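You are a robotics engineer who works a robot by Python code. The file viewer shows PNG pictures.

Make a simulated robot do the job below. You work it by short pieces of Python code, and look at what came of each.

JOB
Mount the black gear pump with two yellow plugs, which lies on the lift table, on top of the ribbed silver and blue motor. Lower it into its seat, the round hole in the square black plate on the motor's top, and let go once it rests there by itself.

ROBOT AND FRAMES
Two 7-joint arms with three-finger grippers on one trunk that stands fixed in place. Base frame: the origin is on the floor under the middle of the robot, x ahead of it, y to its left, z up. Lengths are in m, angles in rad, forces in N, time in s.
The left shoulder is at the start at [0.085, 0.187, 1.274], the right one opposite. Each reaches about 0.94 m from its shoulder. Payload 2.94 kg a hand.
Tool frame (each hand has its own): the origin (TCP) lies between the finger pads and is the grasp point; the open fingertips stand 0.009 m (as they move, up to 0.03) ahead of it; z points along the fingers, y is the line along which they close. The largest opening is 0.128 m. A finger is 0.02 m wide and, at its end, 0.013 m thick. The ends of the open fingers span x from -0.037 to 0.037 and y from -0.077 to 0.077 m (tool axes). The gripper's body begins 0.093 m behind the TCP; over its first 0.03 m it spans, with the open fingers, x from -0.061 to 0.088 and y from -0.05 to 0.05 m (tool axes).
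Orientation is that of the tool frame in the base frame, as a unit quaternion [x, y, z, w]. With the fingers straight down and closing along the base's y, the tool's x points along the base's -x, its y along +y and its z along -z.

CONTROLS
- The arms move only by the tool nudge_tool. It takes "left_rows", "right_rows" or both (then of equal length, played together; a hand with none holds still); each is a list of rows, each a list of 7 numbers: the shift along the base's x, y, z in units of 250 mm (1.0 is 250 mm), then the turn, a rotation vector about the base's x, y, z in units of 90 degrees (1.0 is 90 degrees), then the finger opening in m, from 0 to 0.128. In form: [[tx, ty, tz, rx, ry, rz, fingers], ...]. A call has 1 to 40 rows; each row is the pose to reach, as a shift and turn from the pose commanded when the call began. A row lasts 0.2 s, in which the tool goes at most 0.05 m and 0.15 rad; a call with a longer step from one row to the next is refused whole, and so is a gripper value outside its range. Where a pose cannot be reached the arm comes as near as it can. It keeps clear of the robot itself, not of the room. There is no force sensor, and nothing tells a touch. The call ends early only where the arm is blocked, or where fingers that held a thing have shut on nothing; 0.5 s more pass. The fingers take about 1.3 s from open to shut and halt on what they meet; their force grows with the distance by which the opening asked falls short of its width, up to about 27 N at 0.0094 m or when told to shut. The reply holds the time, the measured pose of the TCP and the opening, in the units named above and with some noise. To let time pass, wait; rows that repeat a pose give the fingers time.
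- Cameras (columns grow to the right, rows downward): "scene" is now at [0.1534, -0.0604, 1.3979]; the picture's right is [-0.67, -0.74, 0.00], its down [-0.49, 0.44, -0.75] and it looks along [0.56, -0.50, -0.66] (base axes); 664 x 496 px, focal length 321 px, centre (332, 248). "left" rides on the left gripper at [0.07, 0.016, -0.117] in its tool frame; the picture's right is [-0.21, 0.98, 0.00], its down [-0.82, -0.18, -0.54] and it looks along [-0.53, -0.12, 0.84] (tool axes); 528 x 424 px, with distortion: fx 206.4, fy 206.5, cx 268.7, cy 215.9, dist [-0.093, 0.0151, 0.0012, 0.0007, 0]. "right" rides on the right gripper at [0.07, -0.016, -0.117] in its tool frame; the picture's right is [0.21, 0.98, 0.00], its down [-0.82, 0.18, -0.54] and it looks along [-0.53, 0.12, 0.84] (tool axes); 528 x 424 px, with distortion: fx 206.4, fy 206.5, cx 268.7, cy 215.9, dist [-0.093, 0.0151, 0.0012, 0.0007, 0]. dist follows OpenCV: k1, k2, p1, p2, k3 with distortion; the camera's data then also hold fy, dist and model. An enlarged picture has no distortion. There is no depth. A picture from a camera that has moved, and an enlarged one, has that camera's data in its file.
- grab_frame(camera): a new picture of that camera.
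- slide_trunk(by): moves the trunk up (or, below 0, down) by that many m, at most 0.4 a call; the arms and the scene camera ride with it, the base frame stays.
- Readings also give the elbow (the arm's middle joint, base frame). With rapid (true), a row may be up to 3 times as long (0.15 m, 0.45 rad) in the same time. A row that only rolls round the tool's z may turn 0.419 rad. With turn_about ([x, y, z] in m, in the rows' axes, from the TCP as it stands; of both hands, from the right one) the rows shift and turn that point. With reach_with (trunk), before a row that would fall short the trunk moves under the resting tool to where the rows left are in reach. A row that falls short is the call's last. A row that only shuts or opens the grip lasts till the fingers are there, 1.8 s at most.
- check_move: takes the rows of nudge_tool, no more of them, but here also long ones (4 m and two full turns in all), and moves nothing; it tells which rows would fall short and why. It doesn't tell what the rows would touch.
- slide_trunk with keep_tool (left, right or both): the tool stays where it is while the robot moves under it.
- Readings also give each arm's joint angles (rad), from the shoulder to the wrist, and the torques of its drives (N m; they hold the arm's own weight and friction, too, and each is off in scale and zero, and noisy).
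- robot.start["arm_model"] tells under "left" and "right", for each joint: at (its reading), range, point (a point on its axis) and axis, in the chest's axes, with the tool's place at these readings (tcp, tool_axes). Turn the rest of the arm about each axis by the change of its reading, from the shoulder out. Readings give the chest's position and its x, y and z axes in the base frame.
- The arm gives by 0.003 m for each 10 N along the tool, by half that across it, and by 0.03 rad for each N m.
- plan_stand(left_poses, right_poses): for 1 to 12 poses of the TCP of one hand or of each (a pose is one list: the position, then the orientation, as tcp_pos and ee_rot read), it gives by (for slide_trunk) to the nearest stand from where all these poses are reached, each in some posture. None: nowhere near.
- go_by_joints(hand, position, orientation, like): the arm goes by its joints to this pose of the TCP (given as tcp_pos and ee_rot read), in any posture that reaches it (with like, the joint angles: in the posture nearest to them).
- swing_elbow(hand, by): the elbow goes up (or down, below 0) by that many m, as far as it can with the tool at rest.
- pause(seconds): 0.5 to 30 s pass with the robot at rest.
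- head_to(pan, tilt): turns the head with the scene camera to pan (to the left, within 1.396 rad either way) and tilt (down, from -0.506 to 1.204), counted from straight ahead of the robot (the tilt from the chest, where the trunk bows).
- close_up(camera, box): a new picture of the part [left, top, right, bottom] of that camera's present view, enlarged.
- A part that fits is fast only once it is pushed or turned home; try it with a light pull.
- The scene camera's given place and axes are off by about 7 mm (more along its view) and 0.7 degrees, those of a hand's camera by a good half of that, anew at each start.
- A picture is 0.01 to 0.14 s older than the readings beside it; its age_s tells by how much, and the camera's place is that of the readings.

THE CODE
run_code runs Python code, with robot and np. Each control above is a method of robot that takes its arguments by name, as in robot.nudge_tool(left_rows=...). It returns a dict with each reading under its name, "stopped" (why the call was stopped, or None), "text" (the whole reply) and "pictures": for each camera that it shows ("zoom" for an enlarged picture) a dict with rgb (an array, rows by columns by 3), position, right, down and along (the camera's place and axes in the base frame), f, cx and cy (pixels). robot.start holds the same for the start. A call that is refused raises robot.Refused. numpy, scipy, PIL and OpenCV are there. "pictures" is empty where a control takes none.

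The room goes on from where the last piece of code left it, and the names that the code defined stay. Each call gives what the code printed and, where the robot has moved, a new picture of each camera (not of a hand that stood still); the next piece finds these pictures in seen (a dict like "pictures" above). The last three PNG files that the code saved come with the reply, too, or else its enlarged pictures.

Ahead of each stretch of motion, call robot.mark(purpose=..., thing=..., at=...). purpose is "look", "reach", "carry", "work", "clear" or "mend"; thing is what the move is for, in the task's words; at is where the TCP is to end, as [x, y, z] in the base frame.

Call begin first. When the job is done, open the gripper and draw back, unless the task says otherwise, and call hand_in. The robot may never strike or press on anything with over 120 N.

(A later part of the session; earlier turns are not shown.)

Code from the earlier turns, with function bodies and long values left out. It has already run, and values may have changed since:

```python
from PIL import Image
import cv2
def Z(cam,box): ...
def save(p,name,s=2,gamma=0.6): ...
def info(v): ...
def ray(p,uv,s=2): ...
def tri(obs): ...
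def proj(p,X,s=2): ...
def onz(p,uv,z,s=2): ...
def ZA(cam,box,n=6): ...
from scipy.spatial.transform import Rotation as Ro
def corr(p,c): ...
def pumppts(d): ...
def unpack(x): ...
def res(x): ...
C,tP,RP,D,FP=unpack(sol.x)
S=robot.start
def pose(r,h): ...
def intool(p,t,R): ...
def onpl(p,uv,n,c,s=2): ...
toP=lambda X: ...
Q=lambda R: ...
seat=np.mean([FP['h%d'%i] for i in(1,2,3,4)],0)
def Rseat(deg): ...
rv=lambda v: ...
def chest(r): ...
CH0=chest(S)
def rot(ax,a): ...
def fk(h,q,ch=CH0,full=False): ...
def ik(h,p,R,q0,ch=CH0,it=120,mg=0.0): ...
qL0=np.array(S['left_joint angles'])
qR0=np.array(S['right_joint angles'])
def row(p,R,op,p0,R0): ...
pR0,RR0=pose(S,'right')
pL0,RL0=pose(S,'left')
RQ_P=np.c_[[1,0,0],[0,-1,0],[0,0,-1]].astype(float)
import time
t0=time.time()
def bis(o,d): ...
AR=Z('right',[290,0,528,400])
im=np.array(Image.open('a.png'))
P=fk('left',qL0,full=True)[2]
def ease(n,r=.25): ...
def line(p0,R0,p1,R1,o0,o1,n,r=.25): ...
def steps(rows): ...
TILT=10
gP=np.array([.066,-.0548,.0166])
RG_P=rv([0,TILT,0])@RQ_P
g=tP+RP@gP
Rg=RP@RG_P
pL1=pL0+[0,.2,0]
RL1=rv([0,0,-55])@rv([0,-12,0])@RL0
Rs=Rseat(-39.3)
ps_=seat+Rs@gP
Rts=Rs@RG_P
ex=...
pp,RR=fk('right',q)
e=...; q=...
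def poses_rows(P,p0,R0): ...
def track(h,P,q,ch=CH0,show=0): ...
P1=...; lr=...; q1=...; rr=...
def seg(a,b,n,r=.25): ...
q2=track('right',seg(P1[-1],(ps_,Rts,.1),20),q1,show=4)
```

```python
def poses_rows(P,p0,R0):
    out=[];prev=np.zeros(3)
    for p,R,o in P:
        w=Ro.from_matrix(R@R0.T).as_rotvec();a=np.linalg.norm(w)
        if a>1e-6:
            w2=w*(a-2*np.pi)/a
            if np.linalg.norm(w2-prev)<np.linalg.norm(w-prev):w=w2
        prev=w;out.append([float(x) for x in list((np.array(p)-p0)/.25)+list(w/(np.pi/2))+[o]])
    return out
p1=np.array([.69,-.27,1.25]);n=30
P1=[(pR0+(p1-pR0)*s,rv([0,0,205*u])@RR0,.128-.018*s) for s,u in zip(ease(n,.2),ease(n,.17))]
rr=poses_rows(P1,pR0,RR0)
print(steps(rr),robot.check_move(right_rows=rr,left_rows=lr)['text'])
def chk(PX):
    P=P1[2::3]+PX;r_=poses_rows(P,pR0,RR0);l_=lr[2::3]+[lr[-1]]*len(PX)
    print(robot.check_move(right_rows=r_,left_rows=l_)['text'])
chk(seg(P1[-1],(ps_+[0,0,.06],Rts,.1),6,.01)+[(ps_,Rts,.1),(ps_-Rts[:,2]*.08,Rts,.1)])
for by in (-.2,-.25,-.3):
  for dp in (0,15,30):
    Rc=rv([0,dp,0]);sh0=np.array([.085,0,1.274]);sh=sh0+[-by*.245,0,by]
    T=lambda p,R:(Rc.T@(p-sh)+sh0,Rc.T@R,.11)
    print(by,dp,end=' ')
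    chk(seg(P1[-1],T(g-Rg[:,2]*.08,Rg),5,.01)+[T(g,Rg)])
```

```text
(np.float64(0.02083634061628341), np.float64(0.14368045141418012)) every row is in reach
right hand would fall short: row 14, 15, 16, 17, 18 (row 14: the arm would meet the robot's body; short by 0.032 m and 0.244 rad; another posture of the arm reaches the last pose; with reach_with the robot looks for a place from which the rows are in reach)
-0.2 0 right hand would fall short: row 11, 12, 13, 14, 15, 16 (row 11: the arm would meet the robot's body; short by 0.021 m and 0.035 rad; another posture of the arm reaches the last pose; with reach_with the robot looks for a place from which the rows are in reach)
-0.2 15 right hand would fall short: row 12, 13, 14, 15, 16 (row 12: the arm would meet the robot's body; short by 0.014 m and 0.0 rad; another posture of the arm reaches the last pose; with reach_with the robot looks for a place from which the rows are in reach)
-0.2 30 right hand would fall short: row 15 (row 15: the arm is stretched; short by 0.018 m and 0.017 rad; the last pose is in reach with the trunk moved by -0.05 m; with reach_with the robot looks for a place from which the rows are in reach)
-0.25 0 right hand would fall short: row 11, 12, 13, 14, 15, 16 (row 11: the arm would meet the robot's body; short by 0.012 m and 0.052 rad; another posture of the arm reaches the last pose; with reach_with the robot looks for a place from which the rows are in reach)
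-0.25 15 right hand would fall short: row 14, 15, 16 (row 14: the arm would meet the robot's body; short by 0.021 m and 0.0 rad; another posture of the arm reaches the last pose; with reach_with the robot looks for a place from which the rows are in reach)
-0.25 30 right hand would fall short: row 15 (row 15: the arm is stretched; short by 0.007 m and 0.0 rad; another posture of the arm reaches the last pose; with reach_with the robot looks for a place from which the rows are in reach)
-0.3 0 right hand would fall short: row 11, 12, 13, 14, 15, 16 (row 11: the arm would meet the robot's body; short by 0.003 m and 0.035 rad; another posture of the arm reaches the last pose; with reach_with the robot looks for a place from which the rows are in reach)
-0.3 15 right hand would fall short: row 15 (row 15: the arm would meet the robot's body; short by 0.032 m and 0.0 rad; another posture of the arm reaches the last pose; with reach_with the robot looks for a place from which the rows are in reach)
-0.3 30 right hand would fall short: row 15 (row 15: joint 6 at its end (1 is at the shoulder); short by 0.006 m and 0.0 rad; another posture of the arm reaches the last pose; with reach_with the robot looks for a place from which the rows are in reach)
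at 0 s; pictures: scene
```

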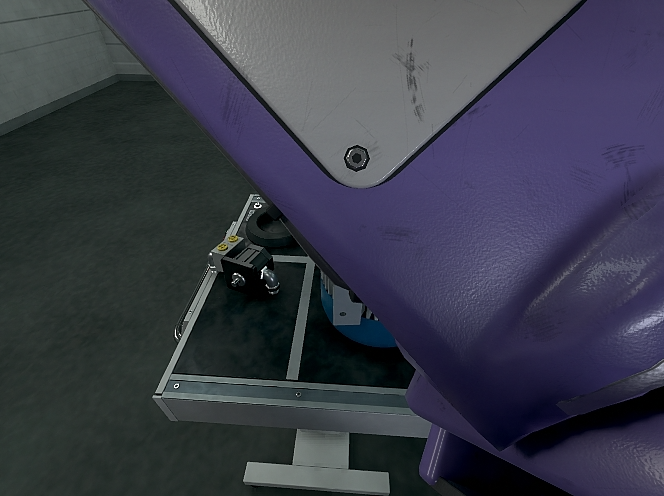

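```python
def chk2(PX,far):
    P=P1[2::3]+PX;r_=poses_rows(P,pR0,RR0)
    l_=[[0,far*min(1,(i+1)/4),0,0,0,0,.128] for i in range(len(P))]
    t=robot.check_move(right_rows=r_,left_rows=l_)['text'];print(far,t[t.find('('):][:100] if '(' in t else t)
PX=seg(P1[-1],(ps_+[0,0,.06],Rts,.1),12,.01)+[(ps_,Rts,.1),(ps_-Rts[:,2]*.08,Rts,.1)]
for far in (.8,1.4,2.2): chk2(PX,far)
q1=track('right',P1,qR0)
track('right',PX,q1,show=1)
for by,dp in ((-.25,0),(-.25,15)):
    Rc=rv([0,dp,0]);sh=sh0+[-by*.245,0,by]
    T=lambda p,R:(Rc.T@(p-sh)+sh0,Rc.T@R,.11)
    PX=seg(P1[-1],T(g-Rg[:,2]*.06,Rg),10,.01)+[T(g,Rg)]
    for far in (.8,2.2): chk2(PX,far)
    track('right',PX,q1,show=1)
```

```text
0.8 (row 18: the arm would meet the robot's body; short by 0.023 m and 0.175 rad; another posture of the
1.4 (row 18: the arm would meet the robot's body; short by 0.023 m and 0.175 rad; another posture of the
2.2 (row 4: joint 6, 7 at its end (1 is at the shoulder); short by 0.03 m and 0.0 rad; another posture o
end [ 2.54  0.24  2.17  0.98  1.02  1.66 -1.03] 8.066073427996217e-05 [[ 0.3986 -0.1063  1.4421]
 [ 0.6901 -0.27    1.488 ]]
0 [ 2.53  0.18  2.11  1.04  0.95  1.63 -0.99] 0.0 [ 0.3959 -0.0854  1.4357]
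1 [ 2.52  0.12  2.05  1.1   0.89  1.61 -0.93] 0.0 [ 0.395  -0.0676  1.4248]
2 [ 2.49  0.07  1.99  1.14  0.82  1.59 -0.88] 0.0 [ 0.3958 -0.0529  1.4103]
3 [ 2.44  0.03  1.93  1.17  0.75  1.57 -0.82] 0.0 [ 0.3981 -0.0417  1.3928]
4 [ 2.39 -0.01  1.87  1.2   0.68  1.55 -0.76] 0.0 [ 0.4016 -0.0342  1.373 ]
5 [ 2.33 -0.04  1.81  1.23  0.62  1.54 -0.69] 0.0 [ 0.4062 -0.0306  1.3513]
6 [ 2.27 -0.05  1.76  1.25  0.55  1.53 -0.61] 0.0 [ 0.4115 -0.031   1.3283]
7 [ 2.2  -0.06  1.71  1.26  0.48  1.52 -0.54] 0.0 [ 0.4174 -0.0357  1.3044]
8 [ 2.12 -0.05  1.66  1.27  0.42  1.53 -0.46] 0.0 [ 0.4235 -0.0449  1.2801]
9 [ 2.05 -0.03  1.61  1.26  0.36  1.54 -0.38] 0.0 [ 0.4293 -0.0586  1.2556]
10 [ 1.97  0.    1.57  1.26  0.3   1.55 -0.29] 0.0 [ 0.4346 -0.0771  1.2317]
11 [ 1.89  0.05  1.53  1.24  0.25  1.58 -0.21] 0.0 [ 0.4387 -0.1004  1.2088]
12 [ 1.81  0.03  1.56  1.23  0.3   1.6  -0.13] 0.0 [ 0.4329 -0.1004  1.1781]
13 [ 1.85  0.1   1.56  0.89  0.29  1.86 -0.08] 0.0 [ 0.4413 -0.1203  1.1965]
end [ 1.85  0.1   1.56  0.89  0.29  1.86 -0.08] 3.419880679396985e-05 [[ 0.4413 -0.1203  1.1965]
 [ 0.7402 -0.2761  1.2113]]
0.8 (row 12: the arm would meet the robot's body; short by 0.008 m and 0.017 rad; another posture of the
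2.2 (row 4: joint 6, 7 at its end (1 is at the shoulder); short by 0.03 m and 0.0 rad; another posture o
0 [ 2.52  0.25  2.18  0.95  1.01  1.67 -1.01] 0.0 [ 0.403  -0.1106  1.4358]
1 [ 2.5   0.26  2.18  0.91  1.01  1.69 -1.  ] 0.0 [ 0.4074 -0.1152  1.4292]
2 [ 2.47  0.27  2.18  0.87  1.01  1.71 -0.98] 0.0 [ 0.4117 -0.1202  1.4225]
3 [ 2.45  0.28  2.19  0.83  1.    1.73 -0.96] 0.0 [ 0.416  -0.1257  1.4154]
4 [ 2.43  0.29  2.19  0.79  1.    1.75 -0.93] 0.0 [ 0.4202 -0.1317  1.4081]
5 [ 2.4   0.31  2.2   0.74  1.    1.77 -0.91] 0.0 [ 0.4244 -0.1385  1.4004]
6 [ 2.37  0.32  2.2   0.69  1.    1.79 -0.89] 0.0 [ 0.4285 -0.1461  1.3922]
7 [ 2.35  0.34  2.21  0.63  1.    1.81 -0.86] 0.0 [ 0.4325 -0.155   1.3834]
8 [ 2.31  0.36  2.21  0.56  1.    1.84 -0.82] 0.0 [ 0.4365 -0.1656  1.3737]
9 [ 2.28  0.39  2.22  0.47  1.    1.87 -0.78] 0.0001 [ 0.4403 -0.1791  1.3626]
10 [ 2.28  0.26  2.23  0.76  1.01  1.72 -0.91] 0.0 [ 0.4385 -0.1335  1.3531]
end [ 2.28  0.26  2.23  0.76  1.01  1.72 -0.91] 6.607448984966696e-05 [[ 0.4385 -0.1335  1.3531]
 [ 0.7516 -0.2592  1.3509]]
0.8 (row 17: the arm would meet the robot's body; short by 0.007 m and 0.0 rad; another posture of the a
2.2 (row 4: joint 6, 7 at its end (1 is at the shoulder); short by 0.03 m and 0.0 rad; another posture o
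0 [ 2.54  0.26  2.17  0.95  1.01  1.68 -1.01] 0.0 [ 0.3985 -0.1106  1.4443]
1 [ 2.54  0.27  2.16  0.91  1.01  1.69 -0.99] 0.0 [ 0.3985 -0.1152  1.4463]
2 [ 2.55  0.28  2.16  0.87  1.01  1.71 -0.98] 0.0 [ 0.3986 -0.1204  1.4482]
3 [ 2.55  0.3   2.16  0.83  1.01  1.73 -0.96] 0.0 [ 0.3988 -0.126   1.4499]
4 [ 2.55  0.32  2.15  0.78  1.01  1.75 -0.93] 0.0 [ 0.3992 -0.1323  1.4513]
5 [ 2.54  0.34  2.15  0.73  1.01  1.77 -0.91] 0.0 [ 0.3997 -0.1394  1.4524]
6 [ 2.54  0.36  2.15  0.67  1.01  1.79 -0.88] 0.0 [ 0.4004 -0.1475  1.4532]
7 [ 2.54  0.38  2.15  0.61  1.01  1.82 -0.85] 0.0 [ 0.4013 -0.1569  1.4534]
8 [ 2.53  0.41  2.15  0.53  1.02  1.85 -0.81] 0.0 [ 0.4026 -0.1685  1.4527]
9 [ 2.51  0.45  2.15  0.43  1.02  1.88 -0.77] 0.0001 [ 0.4045 -0.1837  1.4505]
10 [ 2.51  0.32  2.16  0.74  1.03  1.72 -0.9 ] 0.0 [ 0.4053 -0.1356  1.4411]
end [ 2.51  0.32  2.16  0.74  1.03  1.72 -0.9 ] 9.655798038019793e-05 [[ 0.4053 -0.1356  1.4411]
 [ 0.709  -0.2592  1.5208]]
at 0 s; pictures: scene
```

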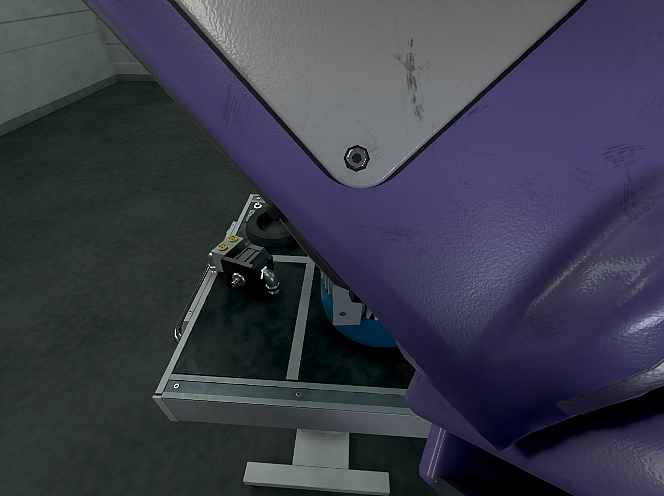

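```python
def chk3(PX,base=None):
    B=base or P1[2::3]
    P=B+PX;r_=poses_rows(P,pR0,RR0)
    l_=[[0,1.*min(1,(i+1)/4),0,0,0,0,.128] for i in range(len(P))]
    t=robot.check_move(right_rows=r_,left_rows=l_)['text'];return t[t.find('('):][:85] if '(' in t else t
R1=P1[-1][1];w1=p1-R1[:,2]*.238
def W(w,R):return (np.array(w)+R[:,2]*.238,R,.11)
for nm,d in (('down',[0,0,-.02]),('up',[0,0,.01]),('fwd',[.005,0,0]),('back',[-.02,0,0]),('left',[0,.01,0]),('right',[0,-.02,0]),('fd',[.004,0,-.01])):
    print(nm,chk3([W(w1+np.array(d)*i,R1) for i in range(1,21)]))
for nm,d in (('tiltback',[0,2,0]),('tiltfwd',[0,-4,0]),('rollR',[-5,0,0])):
    print(nm,chk3([W(w1,rv(np.array(d)*i)@R1) for i in range(1,21)]))
```

```text
down (row 13: the arm would meet the robot's body; short by 0.017 m and 0.0 rad; another p
up (row 22: the arm would meet the robot's body; short by 0.009 m and 0.0 rad; no clear 
fwd (row 12: the arm would meet the robot's body; short by 0.004 m and 0.0 rad; no clear 
back (row 19: the arm would meet the robot's body; short by 0.01 m and 0.0 rad; another po
left every row is in reach
right (row 13: the arm would meet the robot's body; short by 0.017 m and 0.0 rad; no clear 
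fd (row 12: the arm would meet the robot's body; short by 0.01 m and 0.0 rad; another po
tiltback (row 27: joint 3, 6 at its end (1 is at the shoulder); short by 0.004 m and 0.017 rad
tiltfwd every row is in reach
rollR every row is in reach
at 0 s; pictures: scene
```

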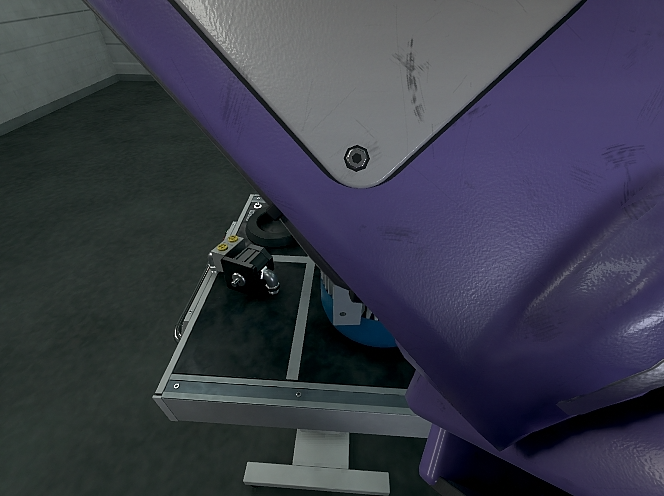

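```python
M=np.diag([1,-1,1.])
def chkL(P):
    t=robot.check_move(left_rows=poses_rows(P,pL0,RL0))['text'];return t[t.find('('):][:85] if '(' in t else t
BL=[(pL0+(M@p1-pL0)*s,rv([0,0,-205*s])@RL0,.11) for s in np.arange(1,11)/10]
ql=track('left',BL,qL0)
for nm,d in (('down',[0,0,-.02]),('fwd',[.002,0,0]),('right',[0,-.008,0]),('fd',[.004,0,-.01])):
    PX=[W(w1+np.array(d)*i,R1) for i in range(1,21)]
    print(nm,chkL(BL+[(M@p,M@R@M,o) for p,R,o in PX]))
P=P1[2::3]+[W(w1+np.array([.004,0,-.01])*i,R1) for i in range(1,5)]
print(robot.check_move(right_rows=poses_rows(P,pR0,RR0),left_rows=[[0,min(1,(i+1)/4),0,0,0,0,.128] for i in range(len(P))]))
```

```text
end [ 2.32  0.16  1.66  0.98  1.47  1.92 -1.12] 0.47086891381536483 [[0.4257 0.096  1.3718]
 [0.6902 0.2705 1.488 ]]
down (row 3: joint 6, 7 at its end (1 is at the shoulder); short by 0.015 m and 0.14 rad; 
fwd (row 3: joint 6, 7 at its end (1 is at the shoulder); short by 0.015 m and 0.14 rad; 
right (row 3: joint 6, 7 at its end (1 is at the shoulder); short by 0.015 m and 0.14 rad; 
fd (row 3: joint 6, 7 at its end (1 is at the shoulder); short by 0.015 m and 0.14 rad; 
{'stopped': None, 'text': "right hand would fall short: row 12, 13, 14 (row 12: the arm would meet the robot's body; short by 0.01 m and 0.0 rad; another posture of the arm reaches the last pose; with reach_with the robot looks for a place from which the rows are in reach)", 'right hand would fall short': "row 12, 13, 14 (row 12: the arm would meet the robot's body; short by 0.01 m and 0.0 rad; another posture of the arm reaches the last pose; with reach_with the robot looks for a place from which the rows are in reach)", 'pictures': {}}
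at 0 s; pictures: scene
```

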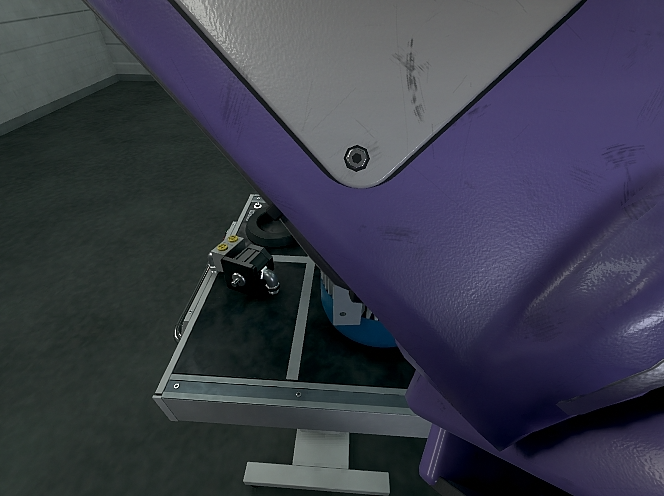

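```python
robot.mark(purpose='look',thing='black gear pump',at=[float(x) for x in pR0])
r=robot.head_to(pan=-0.3,tilt=0.6);print(r['text'])
for nm,d in (('down',[0,0,-.02]),('fwd',[.002,0,0]),('back',[-.02,0,0]),('right',[0,-.008,0]),('fd',[.004,0,-.01])):
    print(nm,chk3([W(w1+np.array(d)*i,R1) for i in range(1,21)]))
print('seat',chk3(seg(P1[-1],(ps_+[0,0,.06],Rts,.1),12,.01)+[(ps_,Rts,.1),(ps_-Rts[:,2]*.08,Rts,.1)]))
for by in (-.2,-.25,-.3):
  for dp in (0,15):
    Rc=rv([0,dp,0]);sh=sh0+[-by*.245,0,by]
    T=lambda p,R:(Rc.T@(p-sh)+sh0,Rc.T@R,.11)
    print(by,dp,chk3(seg(P1[-1],T(g+[0,0,.07],Rg),10,.01)+[T(g,Rg)]))
```

```text
time: 1.3
left_tcp_pos: [0.5319, -0.0741, 1.392]
left_ee_rot: [0.001, 1.0, 0.001, 0.0]
left_opening: 0.1278
left_joint angles: [2.505, 0.635, -1.201, 1.108, -1.134, 2.011, -1.969]
left_joint torques: [22.15, 7.26, 6.3, -2.78, -0.36, 0.18, -0.16]
left_elbow: [0.3904, 0.1911, 1.4748]
right_tcp_pos: [0.2305, -0.3429, 1.433]
right_ee_rot: [-0.001, 1.0, 0.0, 0.0]
right_opening: 0.1278
right_joint angles: [2.676, 0.18, 1.047, 1.934, 0.553, 2.011, 1.117]
right_joint torques: [13.37, 1.91, -5.35, -7.49, -0.03, -0.06, -0.09]
right_elbow: [0.3437, -0.071, 1.506]
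trunk travel left (down, up): [-0.458, 0.089]
chest position: [0.0407, -0.0006, 1.2513]
chest axes: [[0.9185, 0.0, -0.3954], [0.0, 1.0, 0.0], [0.3954, 0.0, 0.9185]]
head pan, tilt: [-0.3, 0.602]
down (row 13: the arm would meet the robot's body; short by 0.017 m and 0.0 rad; another p
fwd (row 16: the arm would meet the robot's body; short by 0.003 m and 0.0 rad; another p
back (row 18: the arm would meet the robot's body; short by 0.008 m and 0.0 rad; another p
right (row 16: the arm would meet the robot's body; short by 0.006 m and 0.0 rad; another p
fd (row 12: the arm would meet the robot's body; short by 0.01 m and 0.0 rad; another po
seat (row 18: the arm would meet the robot's body; short by 0.023 m and 0.175 rad; another
-0.2 0 (row 12: the arm would meet the robot's body; short by 0.012 m and 0.017 rad; another
-0.2 15 (row 15: the arm would meet the robot's body; short by 0.005 m and 0.0 rad; another p
-0.25 0 (row 12: the arm would meet the robot's body; short by 0.005 m and 0.017 rad; another
-0.25 15 (row 21: the arm would meet the robot's body; short by 0.032 m and 0.0 rad; another p
-0.3 0 (row 14: the arm would meet the robot's body; short by 0.004 m and 0.07 rad; another 
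-0.3 15 every row is in reach
at 1 s; pictures: scene
```

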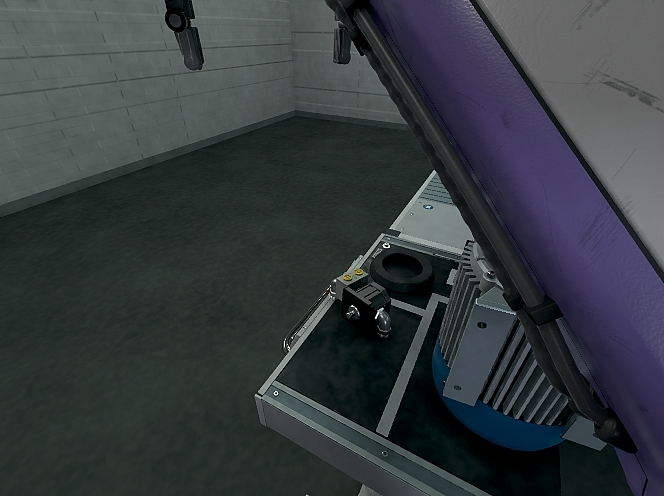

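```python
import re
def probe(P,quiet=False):
    r_=poses_rows(P,pR0,RR0);l_=[[0,1.*min(1,(i+1)/3),0,0,0,0,.128] for i in range(len(P))]
    t=robot.check_move(right_rows=r_,left_rows=l_)['text']
    m=re.search(r'\(row (\d+): ([^;]*)',t);k=int(m.group(1)) if m else len(P)
    q=qR0;last=(pR0,RR0,0)
    for x in P[:k]:
        for y in seg(last,x,3,.01): q,e=ik('right',y[0],y[1],q)
        last=x
    return k,(m.group(2)[:30] if m else 'OK'),q,e
rng=np.random.default_rng(0);DATA=[]
for i in range(45):
    wa=np.array([rng.uniform(.35,.68),rng.uniform(-.4,-.05),rng.uniform(1.5,1.62)])
    wb=np.array([rng.uniform(.45,.72),rng.uniform(-.5,-.05),rng.uniform(1.1,1.4)])
    Ra=rv([rng.uniform(-80,0),rng.uniform(-30,0),0])@rv([0,0,rng.uniform(0,120)])@RR0
    P=seg((pR0,RR0,.11),W(wa,Ra),15,.01)+seg(W(wa,Ra),W(wb,Ra),25,.01)
    try: o=probe(P)
    except Exception as ex_: print(ex_);continue
    DATA.append(o)
for k,t,q,e in sorted(DATA,key=lambda o:o[2][2]): print(k,t,q.round(2),round(e,3))
```

```text
4 the arm would meet the robot's [2.52 0.02 0.95 1.94 0.82 1.94 1.28] 0.0
3 the arm would meet the robot's [2.55 0.03 0.97 1.94 0.75 1.95 1.23] 0.0
5 the arm would meet the robot's [ 2.51 -0.01  1.01  2.02  0.72  1.93  1.18] 0.0
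4 the arm would meet the robot's [ 2.56 -0.03  1.03  2.04  0.73  1.97  1.14] 0.0
14 the arm would meet the robot's [2.18 0.3  1.05 1.09 1.3  1.48 1.94] 0.0
4 the arm would meet the robot's [ 2.56 -0.01  1.07  1.94  0.71  2.01  1.23] 0.0
6 the arm would meet the robot's [ 2.59 -0.02  1.1   1.97  0.86  1.95  1.07] 0.0
4 the arm would meet the robot's [ 2.48 -0.01  1.11  1.8   0.76  1.95  1.16] 0.0
6 the arm would meet the robot's [ 2.56 -0.01  1.11  2.01  0.89  1.93  1.09] 0.0
4 the arm would meet the robot's [ 2.61 -0.04  1.12  1.89  0.76  2.01  1.21] 0.0
17 the arm would meet the robot's [2.17 0.18 1.12 1.34 1.33 1.   1.11] 0.0
14 the arm would meet the robot's [2.16 0.27 1.12 1.3  1.54 1.04 1.37] 0.0
3 the arm would meet the robot's [2.55 0.01 1.15 1.81 0.63 1.98 1.05] 0.0
5 the arm would meet the robot's [ 2.57 -0.02  1.16  1.89  0.58  1.75  0.85] 0.0
4 the arm would meet the robot's [ 2.67 -0.06  1.17  1.99  0.63  1.93  0.85] 0.0
5 the arm would meet the robot's [ 2.66 -0.03  1.17  1.99  0.76  2.01  1.24] 0.0
3 the arm would meet the robot's [ 2.61 -0.04  1.18  1.95  0.72  2.01  1.  ] 0.0
5 the arm would meet the robot's [2.53 0.01 1.18 1.97 0.81 2.   1.1 ] 0.0
4 the arm would meet the robot's [ 2.65 -0.05  1.19  1.89  0.74  2.01  1.14] 0.0
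3 the arm would meet the robot's [ 2.69 -0.07  1.19  1.98  0.67  2.01  1.09] 0.0
4 the arm would meet the robot's [ 2.66 -0.07  1.2   1.95  0.76  2.01  1.28] 0.0
4 the arm would meet the robot's [ 2.57 -0.01  1.21  1.82  0.8   1.94  0.98] 0.0
5 the arm would meet the robot's [ 2.53 -0.01  1.21  1.84  0.8   1.86  0.96] 0.0
3 the arm would meet the robot's [ 2.71 -0.05  1.21  1.96  0.67  2.01  1.28] 0.0
5 the arm would meet the robot's [ 2.64 -0.05  1.22  1.9   0.87  2.    1.03] 0.0
4 the arm would meet the robot's [ 2.61 -0.02  1.23  1.84  0.84  2.01  1.36] 0.0
4 the arm would meet the robot's [ 2.61 -0.01  1.24  1.81  0.79  2.    1.07] 0.0
5 the arm would meet the robot's [2.56 0.   1.25 1.74 0.93 1.97 1.1 ] 0.0
4 the arm would meet the robot's [ 2.7  -0.07  1.25  1.96  0.68  2.01  1.36] 0.0
5 the arm would meet the robot's [ 2.6  -0.04  1.26  1.95  0.75  1.8   0.78] 0.0
4 the arm would meet the robot's [ 2.6  -0.04  1.26  1.84  0.77  2.01  1.09] 0.0
5 the arm would meet the robot's [ 2.53 -0.01  1.26  1.79  0.83  1.88  0.93] 0.0
6 the arm would meet the robot's [ 2.54 -0.01  1.27  1.89  1.04  1.99  1.16] 0.0
5 the arm would meet the robot's [ 2.53 -0.02  1.28  1.75  0.83  1.94  0.95] 0.0
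6 the arm would meet the robot's [ 2.55 -0.02  1.28  1.69  0.69  1.89  0.85] 0.0
24 the arm would meet the robot's [ 2.09 -0.15  1.29  1.36  1.1   0.87  0.65] 0.0
26 the arm would meet the robot's [1.89 0.02 1.35 1.72 1.85 1.13 1.67] 0.0
40 the arm would meet the robot's [ 1.68 -0.37  1.41  2.13  1.84  1.11  1.58] 0.0
19 the arm would meet the robot's [ 2.25 -0.1   1.43  1.69  1.31  1.48  0.8 ] 0.0
28 the arm would meet the robot's [ 1.96 -0.18  1.43  1.52  1.27  1.23  1.08] 0.0
15 the arm would meet the robot's [2.26 0.18 1.45 1.15 1.55 1.7  1.65] 0.0
18 the arm would meet the robot's [ 2.4  -0.08  1.49  1.62  0.91  0.82  0.11] 0.0
19 the arm would meet the robot's [ 2.55 -0.05  1.53  1.98  1.47  1.2   0.1 ] 0.0
39 the arm would meet the robot's [2.15 0.29 1.66 1.36 1.76 1.05 0.25] 0.0
15 the arm would meet the robot's [2.39 0.22 1.71 0.95 1.36 1.85 0.87] 0.0
at 1 s; pictures: scene
```

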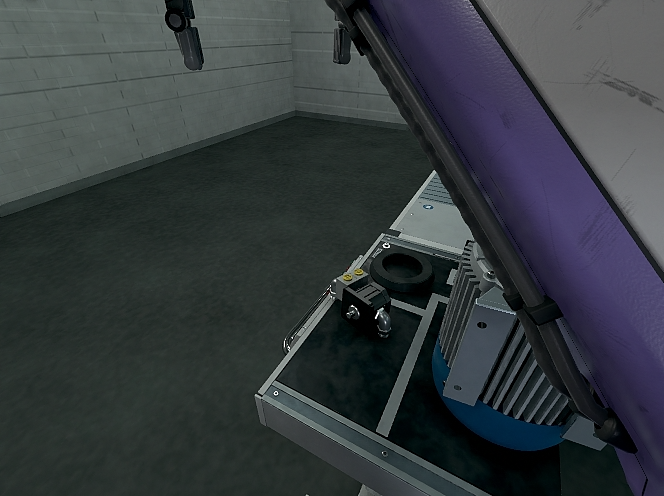

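```python
def cm(P,l):
    kw=dict(right_rows=poses_rows(P,pR0,RR0))
    if l is not None: kw['left_rows']=[list(np.array(l)*min(1,(i+1)/2))+[0,0,0,.128] for i in range(len(P))]
    t=robot.check_move(**kw)['text'];return [(x[:6],x[x.find('('):][:70]) for x in t.split('\n')]
for nm,d in (('left',[0,.01,0]),('fd',[.004,0,-.01])):
    P=[(pR0,RR0,.128)]*2+P1[2::3]+[W(w1+np.array(d)*i,R1) for i in range(1,21)]
    for l in (None,[0,0,0],[0,1,0],[0,1.5,0],[0,1.5,-1]):
        print(nm,l,cm(P,l))
```

```text
left None [('right ', "(row 9: the arm would meet the robot's body; short by 0.012 m and 0.08")]
left [0, 0, 0] [('right ', "(row 9: the arm would meet the robot's body; short by 0.012 m and 0.08")]
left [0, 1, 0] [('every ', 'h')]
left [0, 1.5, 0] [('every ', 'h')]
left [0, 1.5, -1] [('every ', 'h')]
fd None [('right ', "(row 9: the arm would meet the robot's body; short by 0.012 m and 0.08")]
fd [0, 0, 0] [('right ', "(row 9: the arm would meet the robot's body; short by 0.012 m and 0.08")]
fd [0, 1, 0] [('right ', "(row 14: the arm would meet the robot's body; short by 0.01 m and 0.0 ")]
fd [0, 1.5, 0] [('right ', "(row 14: the arm would meet the robot's body; short by 0.01 m and 0.0 ")]
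fd [0, 1.5, -1] [('right ', "(row 14: the arm would meet the robot's body; short by 0.01 m and 0.0 ")]
at 1 s; pictures: scene
```

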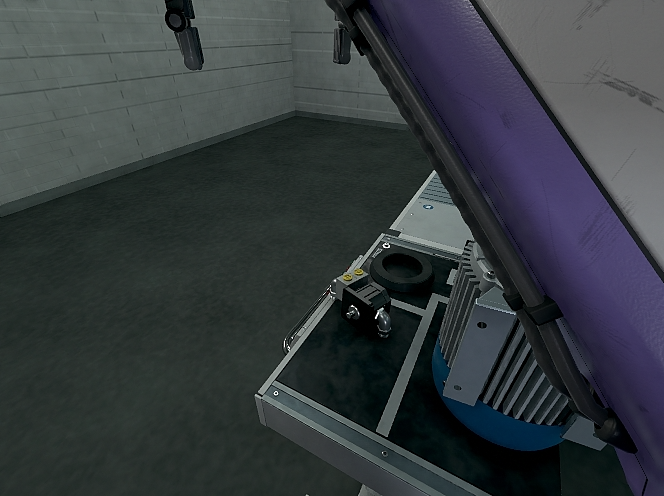

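```python
tl,Rl,PLj,_=fk('left',qL0,full=True)
parts={'tcp':[tl],'cam':[tl+Rl@[.07,.016,-.117]],'hand':np.linspace(tl+[0,0,.09],PLj[5],8),'fore':np.linspace(PLj[3],PLj[5],15),'upper':np.linspace(PLj[1],PLj[3],15)}
def dd(q):
    t,R,P,_=fk('right',q,full=True);o={}
    up=np.linspace(P[1],P[3],20);fo=np.linspace(P[3],P[5],20)
    for k,v in parts.items():
        v=np.array(v);o[k]=[round(float(np.linalg.norm(x[:,None]-v[None],axis=2).min()),3) for x in (up,fo)]
    return P[3].round(3),P[5].round(2),o
for k,t,q,e in sorted(DATA,key=lambda o:o[0]): print(k,*dd(q))
print(*dd([2.51,.25,2.18,.95,1,1.67,-1]))
```

```text
3 [0.322 0.006 1.473] [ 0.29 -0.28  1.65] {'tcp': [0.24, 0.24], 'cam': [0.158, 0.147], 'hand': [0.225, 0.219], 'fore': [0.158, 0.158], 'upper': [0.186, 0.186]}
3 [ 0.365 -0.025  1.443] [ 0.36 -0.28  1.66] {'tcp': [0.183, 0.183], 'cam': [0.122, 0.103], 'hand': [0.179, 0.169], 'fore': [0.164, 0.164], 'upper': [0.214, 0.214]}
3 [ 0.362 -0.027  1.449] [ 0.28 -0.27  1.67] {'tcp': [0.187, 0.187], 'cam': [0.12, 0.115], 'hand': [0.18, 0.179], 'fore': [0.163, 0.163], 'upper': [0.216, 0.216]}
3 [0.318 0.003 1.48 ] [ 0.29 -0.28  1.66] {'tcp': [0.245, 0.245], 'cam': [0.159, 0.15], 'hand': [0.228, 0.221], 'fore': [0.16, 0.16], 'upper': [0.191, 0.191]}
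3 [ 0.345 -0.005  1.455] [ 0.31 -0.28  1.64] {'tcp': [0.211, 0.211], 'cam': [0.14, 0.125], 'hand': [0.202, 0.195], 'fore': [0.157, 0.157], 'upper': [0.194, 0.194]}
4 [ 0.375 -0.022  1.422] [ 0.38 -0.27  1.65] {'tcp': [0.169, 0.168], 'cam': [0.128, 0.095], 'hand': [0.176, 0.158], 'fore': [0.171, 0.171], 'upper': [0.214, 0.214]}
4 [ 0.35  -0.015  1.456] [ 0.35 -0.29  1.65] {'tcp': [0.203, 0.203], 'cam': [0.131, 0.113], 'hand': [0.194, 0.182], 'fore': [0.159, 0.159], 'upper': [0.203, 0.203]}
4 [ 0.345 -0.005  1.454] [ 0.32 -0.27  1.66] {'tcp': [0.211, 0.211], 'cam': [0.14, 0.124], 'hand': [0.202, 0.195], 'fore': [0.157, 0.157], 'upper': [0.193, 0.193]}
4 [0.328 0.003 1.469] [ 0.28 -0.28  1.65] {'tcp': [0.233, 0.233], 'cam': [0.153, 0.143], 'hand': [0.22, 0.215], 'fore': [0.157, 0.157], 'upper': [0.188, 0.188]}
4 [ 0.356 -0.01   1.443] [ 0.27 -0.27  1.64] {'tcp': [0.196, 0.196], 'cam': [0.134, 0.125], 'hand': [0.192, 0.19], 'fore': [0.16, 0.16], 'upper': [0.199, 0.199]}
4 [ 0.358 -0.018  1.447] [ 0.3  -0.28  1.65] {'tcp': [0.193, 0.193], 'cam': [0.128, 0.117], 'hand': [0.187, 0.184], 'fore': [0.161, 0.161], 'upper': [0.206, 0.206]}
4 [0.332 0.004 1.463] [ 0.31 -0.28  1.65] {'tcp': [0.228, 0.228], 'cam': [0.152, 0.136], 'hand': [0.217, 0.207], 'fore': [0.156, 0.156], 'upper': [0.186, 0.186]}
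4 [ 0.35  -0.008  1.449] [ 0.37 -0.28  1.64] {'tcp': [0.204, 0.201], 'cam': [0.137, 0.11], 'hand': [0.197, 0.178], 'fore': [0.158, 0.158], 'upper': [0.196, 0.196]}
4 [ 0.367 -0.027  1.44 ] [ 0.29 -0.27  1.66] {'tcp': [0.179, 0.179], 'cam': [0.121, 0.113], 'hand': [0.177, 0.176], 'fore': [0.165, 0.165], 'upper': [0.216, 0.216]}
4 [ 0.35  -0.015  1.456] [ 0.36 -0.29  1.66] {'tcp': [0.203, 0.203], 'cam': [0.131, 0.111], 'hand': [0.194, 0.18], 'fore': [0.159, 0.159], 'upper': [0.204, 0.204]}
4 [ 0.335 -0.001  1.464] [ 0.32 -0.27  1.66] {'tcp': [0.224, 0.224], 'cam': [0.147, 0.131], 'hand': [0.212, 0.202], 'fore': [0.157, 0.157], 'upper': [0.191, 0.191]}
4 [ 0.359 -0.017  1.445] [ 0.37 -0.28  1.65] {'tcp': [0.191, 0.19], 'cam': [0.128, 0.105], 'hand': [0.187, 0.172], 'fore': [0.162, 0.162], 'upper': [0.206, 0.206]}
4 [0.32  0.008 1.474] [ 0.3  -0.28  1.65] {'tcp': [0.243, 0.242], 'cam': [0.161, 0.146], 'hand': [0.228, 0.217], 'fore': [0.158, 0.158], 'upper': [0.184, 0.184]}
5 [ 0.349 -0.006  1.45 ] [ 0.34 -0.3   1.62] {'tcp': [0.205, 0.204], 'cam': [0.138, 0.119], 'hand': [0.199, 0.187], 'fore': [0.158, 0.158], 'upper': [0.194, 0.194]}
5 [ 0.339 -0.002  1.46 ] [ 0.33 -0.28  1.65] {'tcp': [0.218, 0.218], 'cam': [0.144, 0.126], 'hand': [0.208, 0.196], 'fore': [0.157, 0.157], 'upper': [0.192, 0.192]}
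5 [ 0.367 -0.02   1.434] [ 0.4  -0.29  1.63] {'tcp': [0.18, 0.177], 'cam': [0.126, 0.095], 'hand': [0.18, 0.159], 'fore': [0.165, 0.165], 'upper': [0.21, 0.21]}
5 [ 0.366 -0.017  1.432] [ 0.41 -0.28  1.63] {'tcp': [0.181, 0.176], 'cam': [0.129, 0.091], 'hand': [0.183, 0.154], 'fore': [0.165, 0.165], 'upper': [0.207, 0.207]}
5 [ 0.367 -0.02   1.433] [ 0.37 -0.29  1.63] {'tcp': [0.18, 0.178], 'cam': [0.127, 0.1], 'hand': [0.18, 0.164], 'fore': [0.166, 0.166], 'upper': [0.209, 0.209]}
5 [ 0.356 -0.014  1.447] [ 0.33 -0.28  1.65] {'tcp': [0.196, 0.196], 'cam': [0.131, 0.113], 'hand': [0.19, 0.181], 'fore': [0.16, 0.16], 'upper': [0.203, 0.203]}
5 [ 0.363 -0.023  1.444] [ 0.4  -0.29  1.65] {'tcp': [0.185, 0.184], 'cam': [0.123, 0.096], 'hand': [0.181, 0.162], 'fore': [0.163, 0.163], 'upper': [0.212, 0.212]}
5 [ 0.367 -0.018  1.432] [ 0.29 -0.27  1.64] {'tcp': [0.18, 0.18], 'cam': [0.128, 0.116], 'hand': [0.182, 0.179], 'fore': [0.166, 0.166], 'upper': [0.208, 0.208]}
5 [ 0.335 -0.005  1.468] [ 0.29 -0.29  1.65] {'tcp': [0.224, 0.224], 'cam': [0.144, 0.136], 'hand': [0.21, 0.207], 'fore': [0.158, 0.158], 'upper': [0.195, 0.195]}
5 [ 0.37  -0.028  1.436] [ 0.33 -0.31  1.62] {'tcp': [0.176, 0.176], 'cam': [0.121, 0.108], 'hand': [0.175, 0.169], 'fore': [0.167, 0.167], 'upper': [0.217, 0.217]}
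6 [ 0.35  -0.013  1.454] [ 0.3  -0.28  1.65] {'tcp': [0.203, 0.203], 'cam': [0.133, 0.123], 'hand': [0.195, 0.191], 'fore': [0.159, 0.159], 'upper': [0.201, 0.201]}
6 [ 0.366 -0.021  1.437] [ 0.37 -0.31  1.62] {'tcp': [0.182, 0.18], 'cam': [0.126, 0.103], 'hand': [0.181, 0.166], 'fore': [0.165, 0.165], 'upper': [0.21, 0.21]}
6 [ 0.363 -0.015  1.437] [ 0.42 -0.27  1.65] {'tcp': [0.186, 0.18], 'cam': [0.13, 0.088], 'hand': [0.185, 0.152], 'fore': [0.163, 0.163], 'upper': [0.204, 0.204]}
6 [ 0.359 -0.016  1.444] [ 0.3  -0.29  1.63] {'tcp': [0.191, 0.191], 'cam': [0.129, 0.118], 'hand': [0.187, 0.183], 'fore': [0.162, 0.162], 'upper': [0.205, 0.205]}
14 [ 0.44  -0.149  1.354] [ 0.62 -0.32  1.59] {'tcp': [0.123, 0.118], 'cam': [0.179, 0.163], 'hand': [0.173, 0.142], 'fore': [0.279, 0.22], 'upper': [0.36, 0.36]}
14 [ 0.443 -0.143  1.341] [ 0.57 -0.36  1.57] {'tcp': [0.123, 0.12], 'cam': [0.187, 0.175], 'hand': [0.179, 0.157], 'fore': [0.286, 0.247], 'upper': [0.359, 0.36]}
15 [ 0.432 -0.108  1.36 ] [ 0.64 -0.32  1.51] {'tcp': [0.11, 0.095], 'cam': [0.158, 0.148], 'hand': [0.16, 0.128], 'fore': [0.252, 0.236], 'upper': [0.319, 0.319]}
15 [ 0.419 -0.111  1.401] [ 0.68 -0.29  1.52] {'tcp': [0.12, 0.101], 'cam': [0.125, 0.118], 'hand': [0.143, 0.105], 'fore': [0.224, 0.208], 'upper': [0.309, 0.309]}
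17 [ 0.438 -0.111  1.336] [ 0.58 -0.32  1.57] {'tcp': [0.115, 0.101], 'cam': [0.18, 0.153], 'hand': [0.176, 0.133], 'fore': [0.272, 0.22], 'upper': [0.331, 0.331]}
18 [ 0.389 -0.012  1.376] [ 0.54 -0.27  1.54] {'tcp': [0.158, 0.105], 'cam': [0.158, 0.088], 'hand': [0.189, 0.098], 'fore': [0.193, 0.186], 'upper': [0.216, 0.216]}
19 [ 0.404 -0.015  1.325] [ 0.54 -0.28  1.48] {'tcp': [0.156, 0.086], 'cam': [0.196, 0.133], 'hand': [0.21, 0.12], 'fore': [0.233, 0.23], 'upper': [0.242, 0.242]}
19 [ 0.366 -0.011  1.427] [ 0.41 -0.33  1.54] {'tcp': [0.182, 0.169], 'cam': [0.135, 0.106], 'hand': [0.187, 0.159], 'fore': [0.165, 0.165], 'upper': [0.201, 0.201]}
24 [ 0.408 -0.013  1.269] [ 0.64 -0.18  1.44] {'tcp': [0.185, 0.041], 'cam': [0.248, 0.169], 'hand': [0.253, 0.114], 'fore': [0.278, 0.241], 'upper': [0.27, 0.27]}
26 [ 0.436 -0.089  1.211] [ 0.55 -0.37  1.36] {'tcp': [0.204, 0.177], 'cam': [0.299, 0.275], 'hand': [0.286, 0.249], 'fore': [0.367, 0.367], 'upper': [0.351, 0.369]}
28 [ 0.407 -0.018  1.215] [ 0.63 -0.24  1.33] {'tcp': [0.223, 0.132], 'cam': [0.3, 0.253], 'hand': [0.299, 0.213], 'fore': [0.327, 0.327], 'upper': [0.301, 0.305]}
39 [ 0.447 -0.158  1.326] [ 0.59 -0.45  1.4 ] {'tcp': [0.135, 0.135], 'cam': [0.207, 0.207], 'hand': [0.195, 0.195], 'fore': [0.306, 0.306], 'upper': [0.37, 0.379]}
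40 [0.356 0.011 1.114] [ 0.47 -0.29  1.23] {'tcp': [0.338, 0.25], 'cam': [0.397, 0.343], 'hand': [0.411, 0.325], 'fore': [0.402, 0.402], 'upper': [0.311, 0.332]}
[ 0.405 -0.111  1.433] [ 0.7  -0.27  1.47] {'tcp': [0.14, 0.107], 'cam': [0.107, 0.101], 'hand': [0.141, 0.099], 'fore': [0.206, 0.201], 'upper': [0.302, 0.302]}
at 1 s; pictures: none, as the robot has not moved
```

```python
PS2=ZA('scene',[310,260,417,340],3)
pL1=pL0+[0,.25,0]
lr=line(pL0,RL0,pL1,RL1,.128,.128,14);lr+=[lr[-1]]*(len(rr)-14)
t=robot.check_move(right_rows=rr,left_rows=lr)['text'];print(t,steps(lr))
if t.startswith('every'):
    robot.mark(purpose='reach',thing='black gear pump',at=[float(x) for x in p1])
    r=robot.nudge_tool(right_rows=rr,left_rows=lr);print(r['text'])
    pc_,Rc_=pose(r,'right')
    def cmv(P):
        return robot.check_move(right_rows=poses_rows(P,pc_,Rc_))['text']
    print('seat',cmv(seg(P1[-1],(ps_+[0,0,.06],Rts,.1),12,.01)+[(ps_,Rts,.1),(ps_-Rts[:,2]*.08,Rts,.1)]))
    for by in (-.2,-.25,-.3):
      for dp in (0,15):
        Rc=rv([0,dp,0]);sh=sh0+[-by*.245,0,by]
        T=lambda p,R:(Rc.T@(p-sh)+sh0,Rc.T@R,.11)
        print(by,dp,cmv(seg(P1[-1],T(g+[0,0,.07],Rg),10,.01)+[T(g,Rg)]))
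```

```text
left hand would fall short: row 12, 13, 14, 15, 16, 17, 18, 19, 20, 21, 22, 23, 24, 25, 26, 27, 28, 29, 30 (row 12: joint 6, 7 at its end (1 is at the shoulder); short by 0.006 m and 0.017 rad; another posture of the arm reaches the last pose; with reach_with the robot looks for a place from which the rows are in reach) (np.float64(0.023648648648648657), np.float64(0.09277550327483326))
at 1 s; pictures: scene, 284_zoom.png, 285_zoom.png, 286_zoom.png
```

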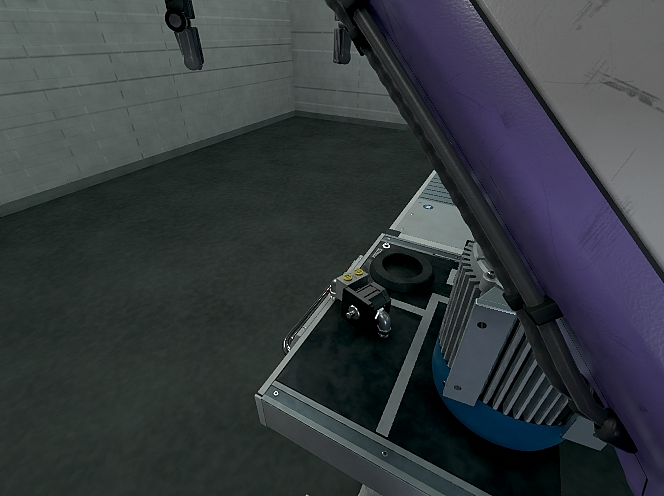

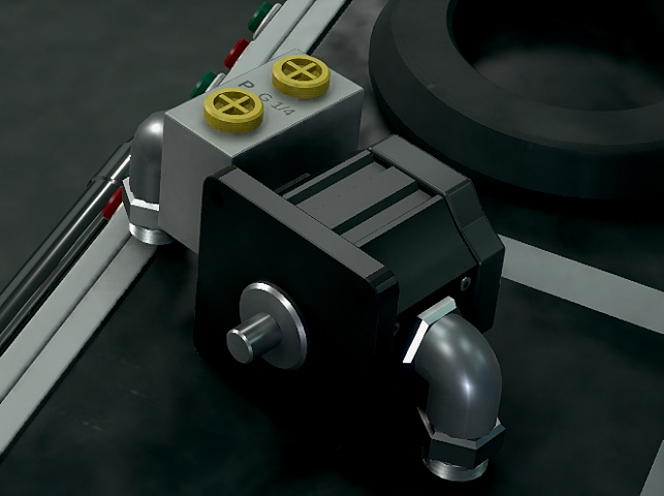

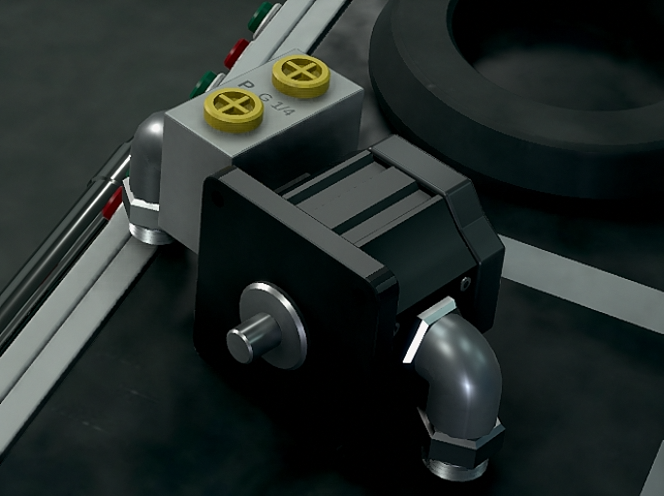

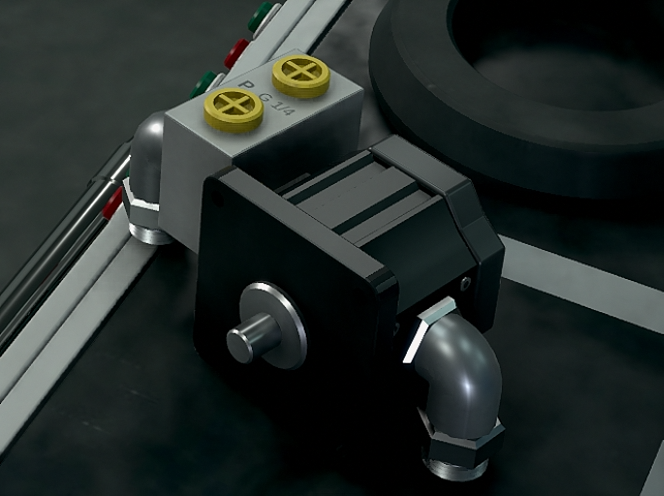

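```python
camL=intool(S['pictures']['left'],pL0,RL0);camR=intool(S['pictures']['right'],pR0,RR0)
pL1=pL0+[.04,.23,-.04];RL1=rv([0,0,-45])@rv([0,-25,0])@RL0
print(proj(camL,RL1.T@(g-(pL1+[0,0,-.25])),1),proj(camL,RL1.T@(seat-pL1),1))
lr=line(pL0,RL0,pL1,RL1,.128,.128,14);lr+=[lr[-1]]*(len(rr)-14)
t=robot.check_move(right_rows=rr,left_rows=lr)['text'];print(t,steps(lr))
def cmv(P):
    return robot.check_move(right_rows=poses_rows(P,pc_,Rc_))['text']
if t.startswith('every'):
    robot.mark(purpose='reach',thing='black gear pump',at=[float(x) for x in p1])
    r=robot.nudge_tool(right_rows=rr,left_rows=lr);print(r['text'])
    pc_,Rc_=pose(r,'right')
    print('seat',cmv(seg(P1[-1],(ps_+[0,0,.06],Rts,.1),12,.01)+[(ps_,Rts,.1),(ps_-Rts[:,2]*.08,Rts,.1)]))
    for by in (-.2,-.25,-.3):
      for dp in (0,15):
        Rc=rv([0,dp,0]);sh=sh0+[-by*.245,0,by]
        T=lambda p,R:(Rc.T@(p-sh)+sh0,Rc.T@R,.11)
        print(by,dp,cmv(seg(P1[-1],T(g+[0,0,.07],Rg),10,.01)+[T(g,Rg)]))
```

```text
[[237.717  233.0533]] [[113.5378 250.1429]]
every row is in reach (np.float64(0.02240514458818625), np.float64(0.08446599099529443))
time: 7.2
left_tcp_pos: [0.5716, 0.1559, 1.3528]
left_ee_rot: [0.373, 0.902, -0.081, 0.201]
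left_opening: 0.1278
left_joint angles: [2.243, 1.403, -1.133, 1.691, -1.171, 1.585, -3.009]
left_joint torques: [17.75, 2.33, 8.04, -4.12, -0.63, -0.73, -0.1]
left_elbow: [0.3001, 0.4485, 1.4107]
right_tcp_pos: [0.6759, -0.2728, 1.2554]
right_ee_rot: [0.988, 0.152, -0.002, 0.001]
right_opening: 0.112
right_joint angles: [2.688, 0.346, 2.492, 1.038, 0.693, 1.51, -0.81]
right_joint torques: [26.5, 3.16, -6.51, -7.83, 0.09, -0.24, -0.1]
right_elbow: [0.3729, -0.1273, 1.4897]
right hand out of reach, approached as far as the arm can: row 28 (row 28: the arm would meet the robot's body; short by 0.009 m and 0.07 rad)
left joints allow a turn about the tool's z of: [0.0, -0.524]
right joints allow a turn about the tool's z of: [0.0, -2.094]
trunk travel left (down, up): [-0.458, 0.089]
chest position: [0.0406, -0.0005, 1.2512]
chest axes: [[0.9185, 0.0, -0.3954], [0.0, 1.0, -0.0001], [0.3954, 0.0001, 0.9185]]
head pan, tilt: [-0.3, 0.602]
seat right hand would fall short: row 6, 7, 8, 9, 10, 11, 12, 13, 14 (row 6: the arm would meet the robot's body; short by 0.017 m and 0.122 rad; another posture of the arm reaches the last pose; with reach_with the robot looks for a place from which the rows are in reach)
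-0.2 0 right hand would fall short: row 1, 2, 3, 4, 5, 6, 7, 8, 9, 10, 11 (row 1: the arm would meet the robot's body; short by 0.023 m and 0.14 rad; another posture of the arm reaches the last pose; with reach_with the robot looks for a place from which the rows are in reach)
-0.2 15 right hand would fall short: row 1, 2, 3, 4, 5, 6, 7, 8, 9, 10, 11 (row 1: the arm would meet the robot's body; short by 0.018 m and 0.14 rad; another posture of the arm reaches the last pose; with reach_with the robot looks for a place from which the rows are in reach)
-0.25 0 right hand would fall short: row 1, 2, 3, 4, 5, 6, 7, 8, 9, 10, 11 (row 1: the arm would meet the robot's body; short by 0.019 m and 0.14 rad; another posture of the arm reaches the last pose; with reach_with the robot looks for a place from which the rows are in reach)
-0.25 15 right hand would fall short: row 1, 2, 3, 4, 5, 6, 7, 8, 9, 10, 11 (row 1: the arm would meet the robot's body; short by 0.016 m and 0.14 rad; another posture of the arm reaches the last pose; with reach_with the robot looks for a place from which the rows are in reach)
-0.3 0 right hand would fall short: row 1, 2, 3, 4, 5, 6, 7, 8, 9, 10, 11 (row 1: the arm would meet the robot's body; short by 0.015 m and 0.14 rad; another posture of the arm reaches the last pose; with reach_with the robot looks for a place from which the rows are in reach)
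-0.3 15 right hand would fall short: row 1 (row 1: the arm would meet the robot's body; short by 0.008 m and 0.07 rad; another posture of the arm reaches the last pose; with reach_with the robot looks for a place from which the rows are in reach)
at 7 s; pictures: scene, right, left
```

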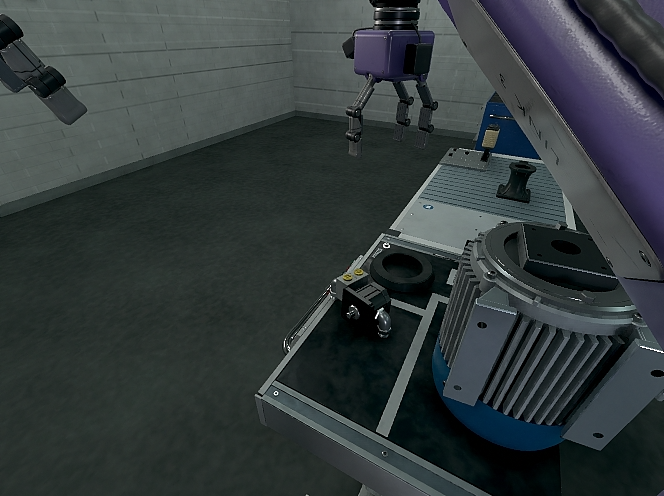

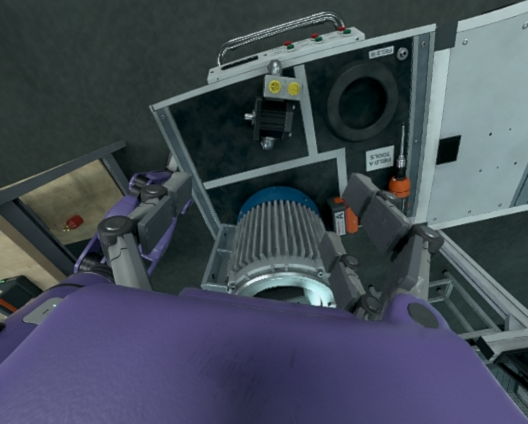

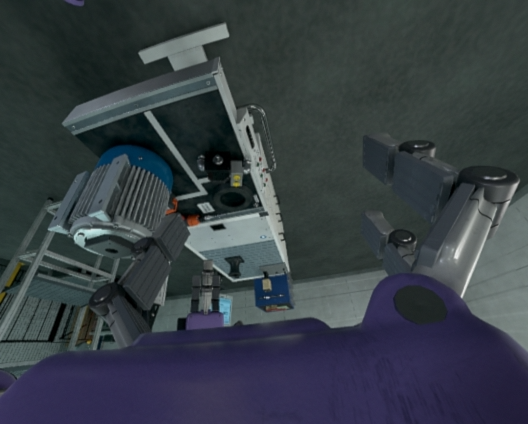

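```python
r1=r;qR1=np.array(r['right_joint angles'])
track('left',seg((pL0,RL0,0),(pL1,RL1,0),14),qL0)
def probe(P,q0):
    t=cmv(P)
    m=re.search(r'\(row (\d+): ([^;]*)',t);k=int(m.group(1)) if m else len(P)
    q=q0;last=(pc_,Rc_,0)
    for x in P[:k]:
        for y in seg(last,x,2,.01): q,e=ik('right',y[0],y[1],q)
        last=x
    return k,(m.group(2)[:30] if m else 'OK'),q.round(2),round(e,3)
wc=pc_-Rc_[:,2]*.238
for nm,d in (('down',[0,0,-.01]),('up',[0,0,.005]),('fwd',[.002,0,0]),('back',[-.01,0,0]),('left',[0,.01,0]),('right',[0,-.008,0]),('ld',[0,.005,-.01]),('bd',[-.005,0,-.01])):
    print(nm,*probe([W(wc+np.array(d)*i,Rc_) for i in range(1,31)],qR1))
PR2=ZA('right',[228,52,356,156],3);PL2=ZA('left',[185,135,265,200],3);MS=ZA('scene',[510,215,617,295],3)
save(PR2,'a.png',gamma=.5);save(PL2,'b.png',gamma=.5);save(MS,'c.png',gamma=.5)
```

```text
end [ 2.11  1.36 -0.94  1.69 -1.23  1.67 -2.98] 4.2636469846910134e-05 [[0.3163 0.4456 1.3885]
 [0.5003 0.2267 1.5677]]
down 4 the arm would meet the robot's [ 2.67  0.32  2.51  1.13  0.72  1.42 -0.84] 0.0
up 26 the arm would meet the robot's [ 2.66  0.51  2.45  0.51  0.66  1.9  -0.64] 0.0
fwd 5 the arm would meet the robot's [ 2.66  0.36  2.49  0.98  0.7   1.53 -0.79] 0.0
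back 15 the arm would meet the robot's [ 2.97  0.13  2.37  1.72  0.75  1.35 -1.13] 0.0
left 29 the arm would meet the robot's [ 2.71 -0.04  2.57  0.84  0.9   1.65 -0.33] 0.0
right 5 the arm would meet the robot's [ 2.66  0.41  2.47  1.    0.67  1.52 -0.85] 0.0
ld 5 the arm would meet the robot's [ 2.68  0.27  2.53  1.16  0.74  1.4  -0.82] 0.0
bd 17 the arm would meet the robot's [ 2.68  0.17  2.57  1.66  0.91  1.06 -1.13] 0.0
at 7 s; pictures: scene, a.png, b.png, c.png
```

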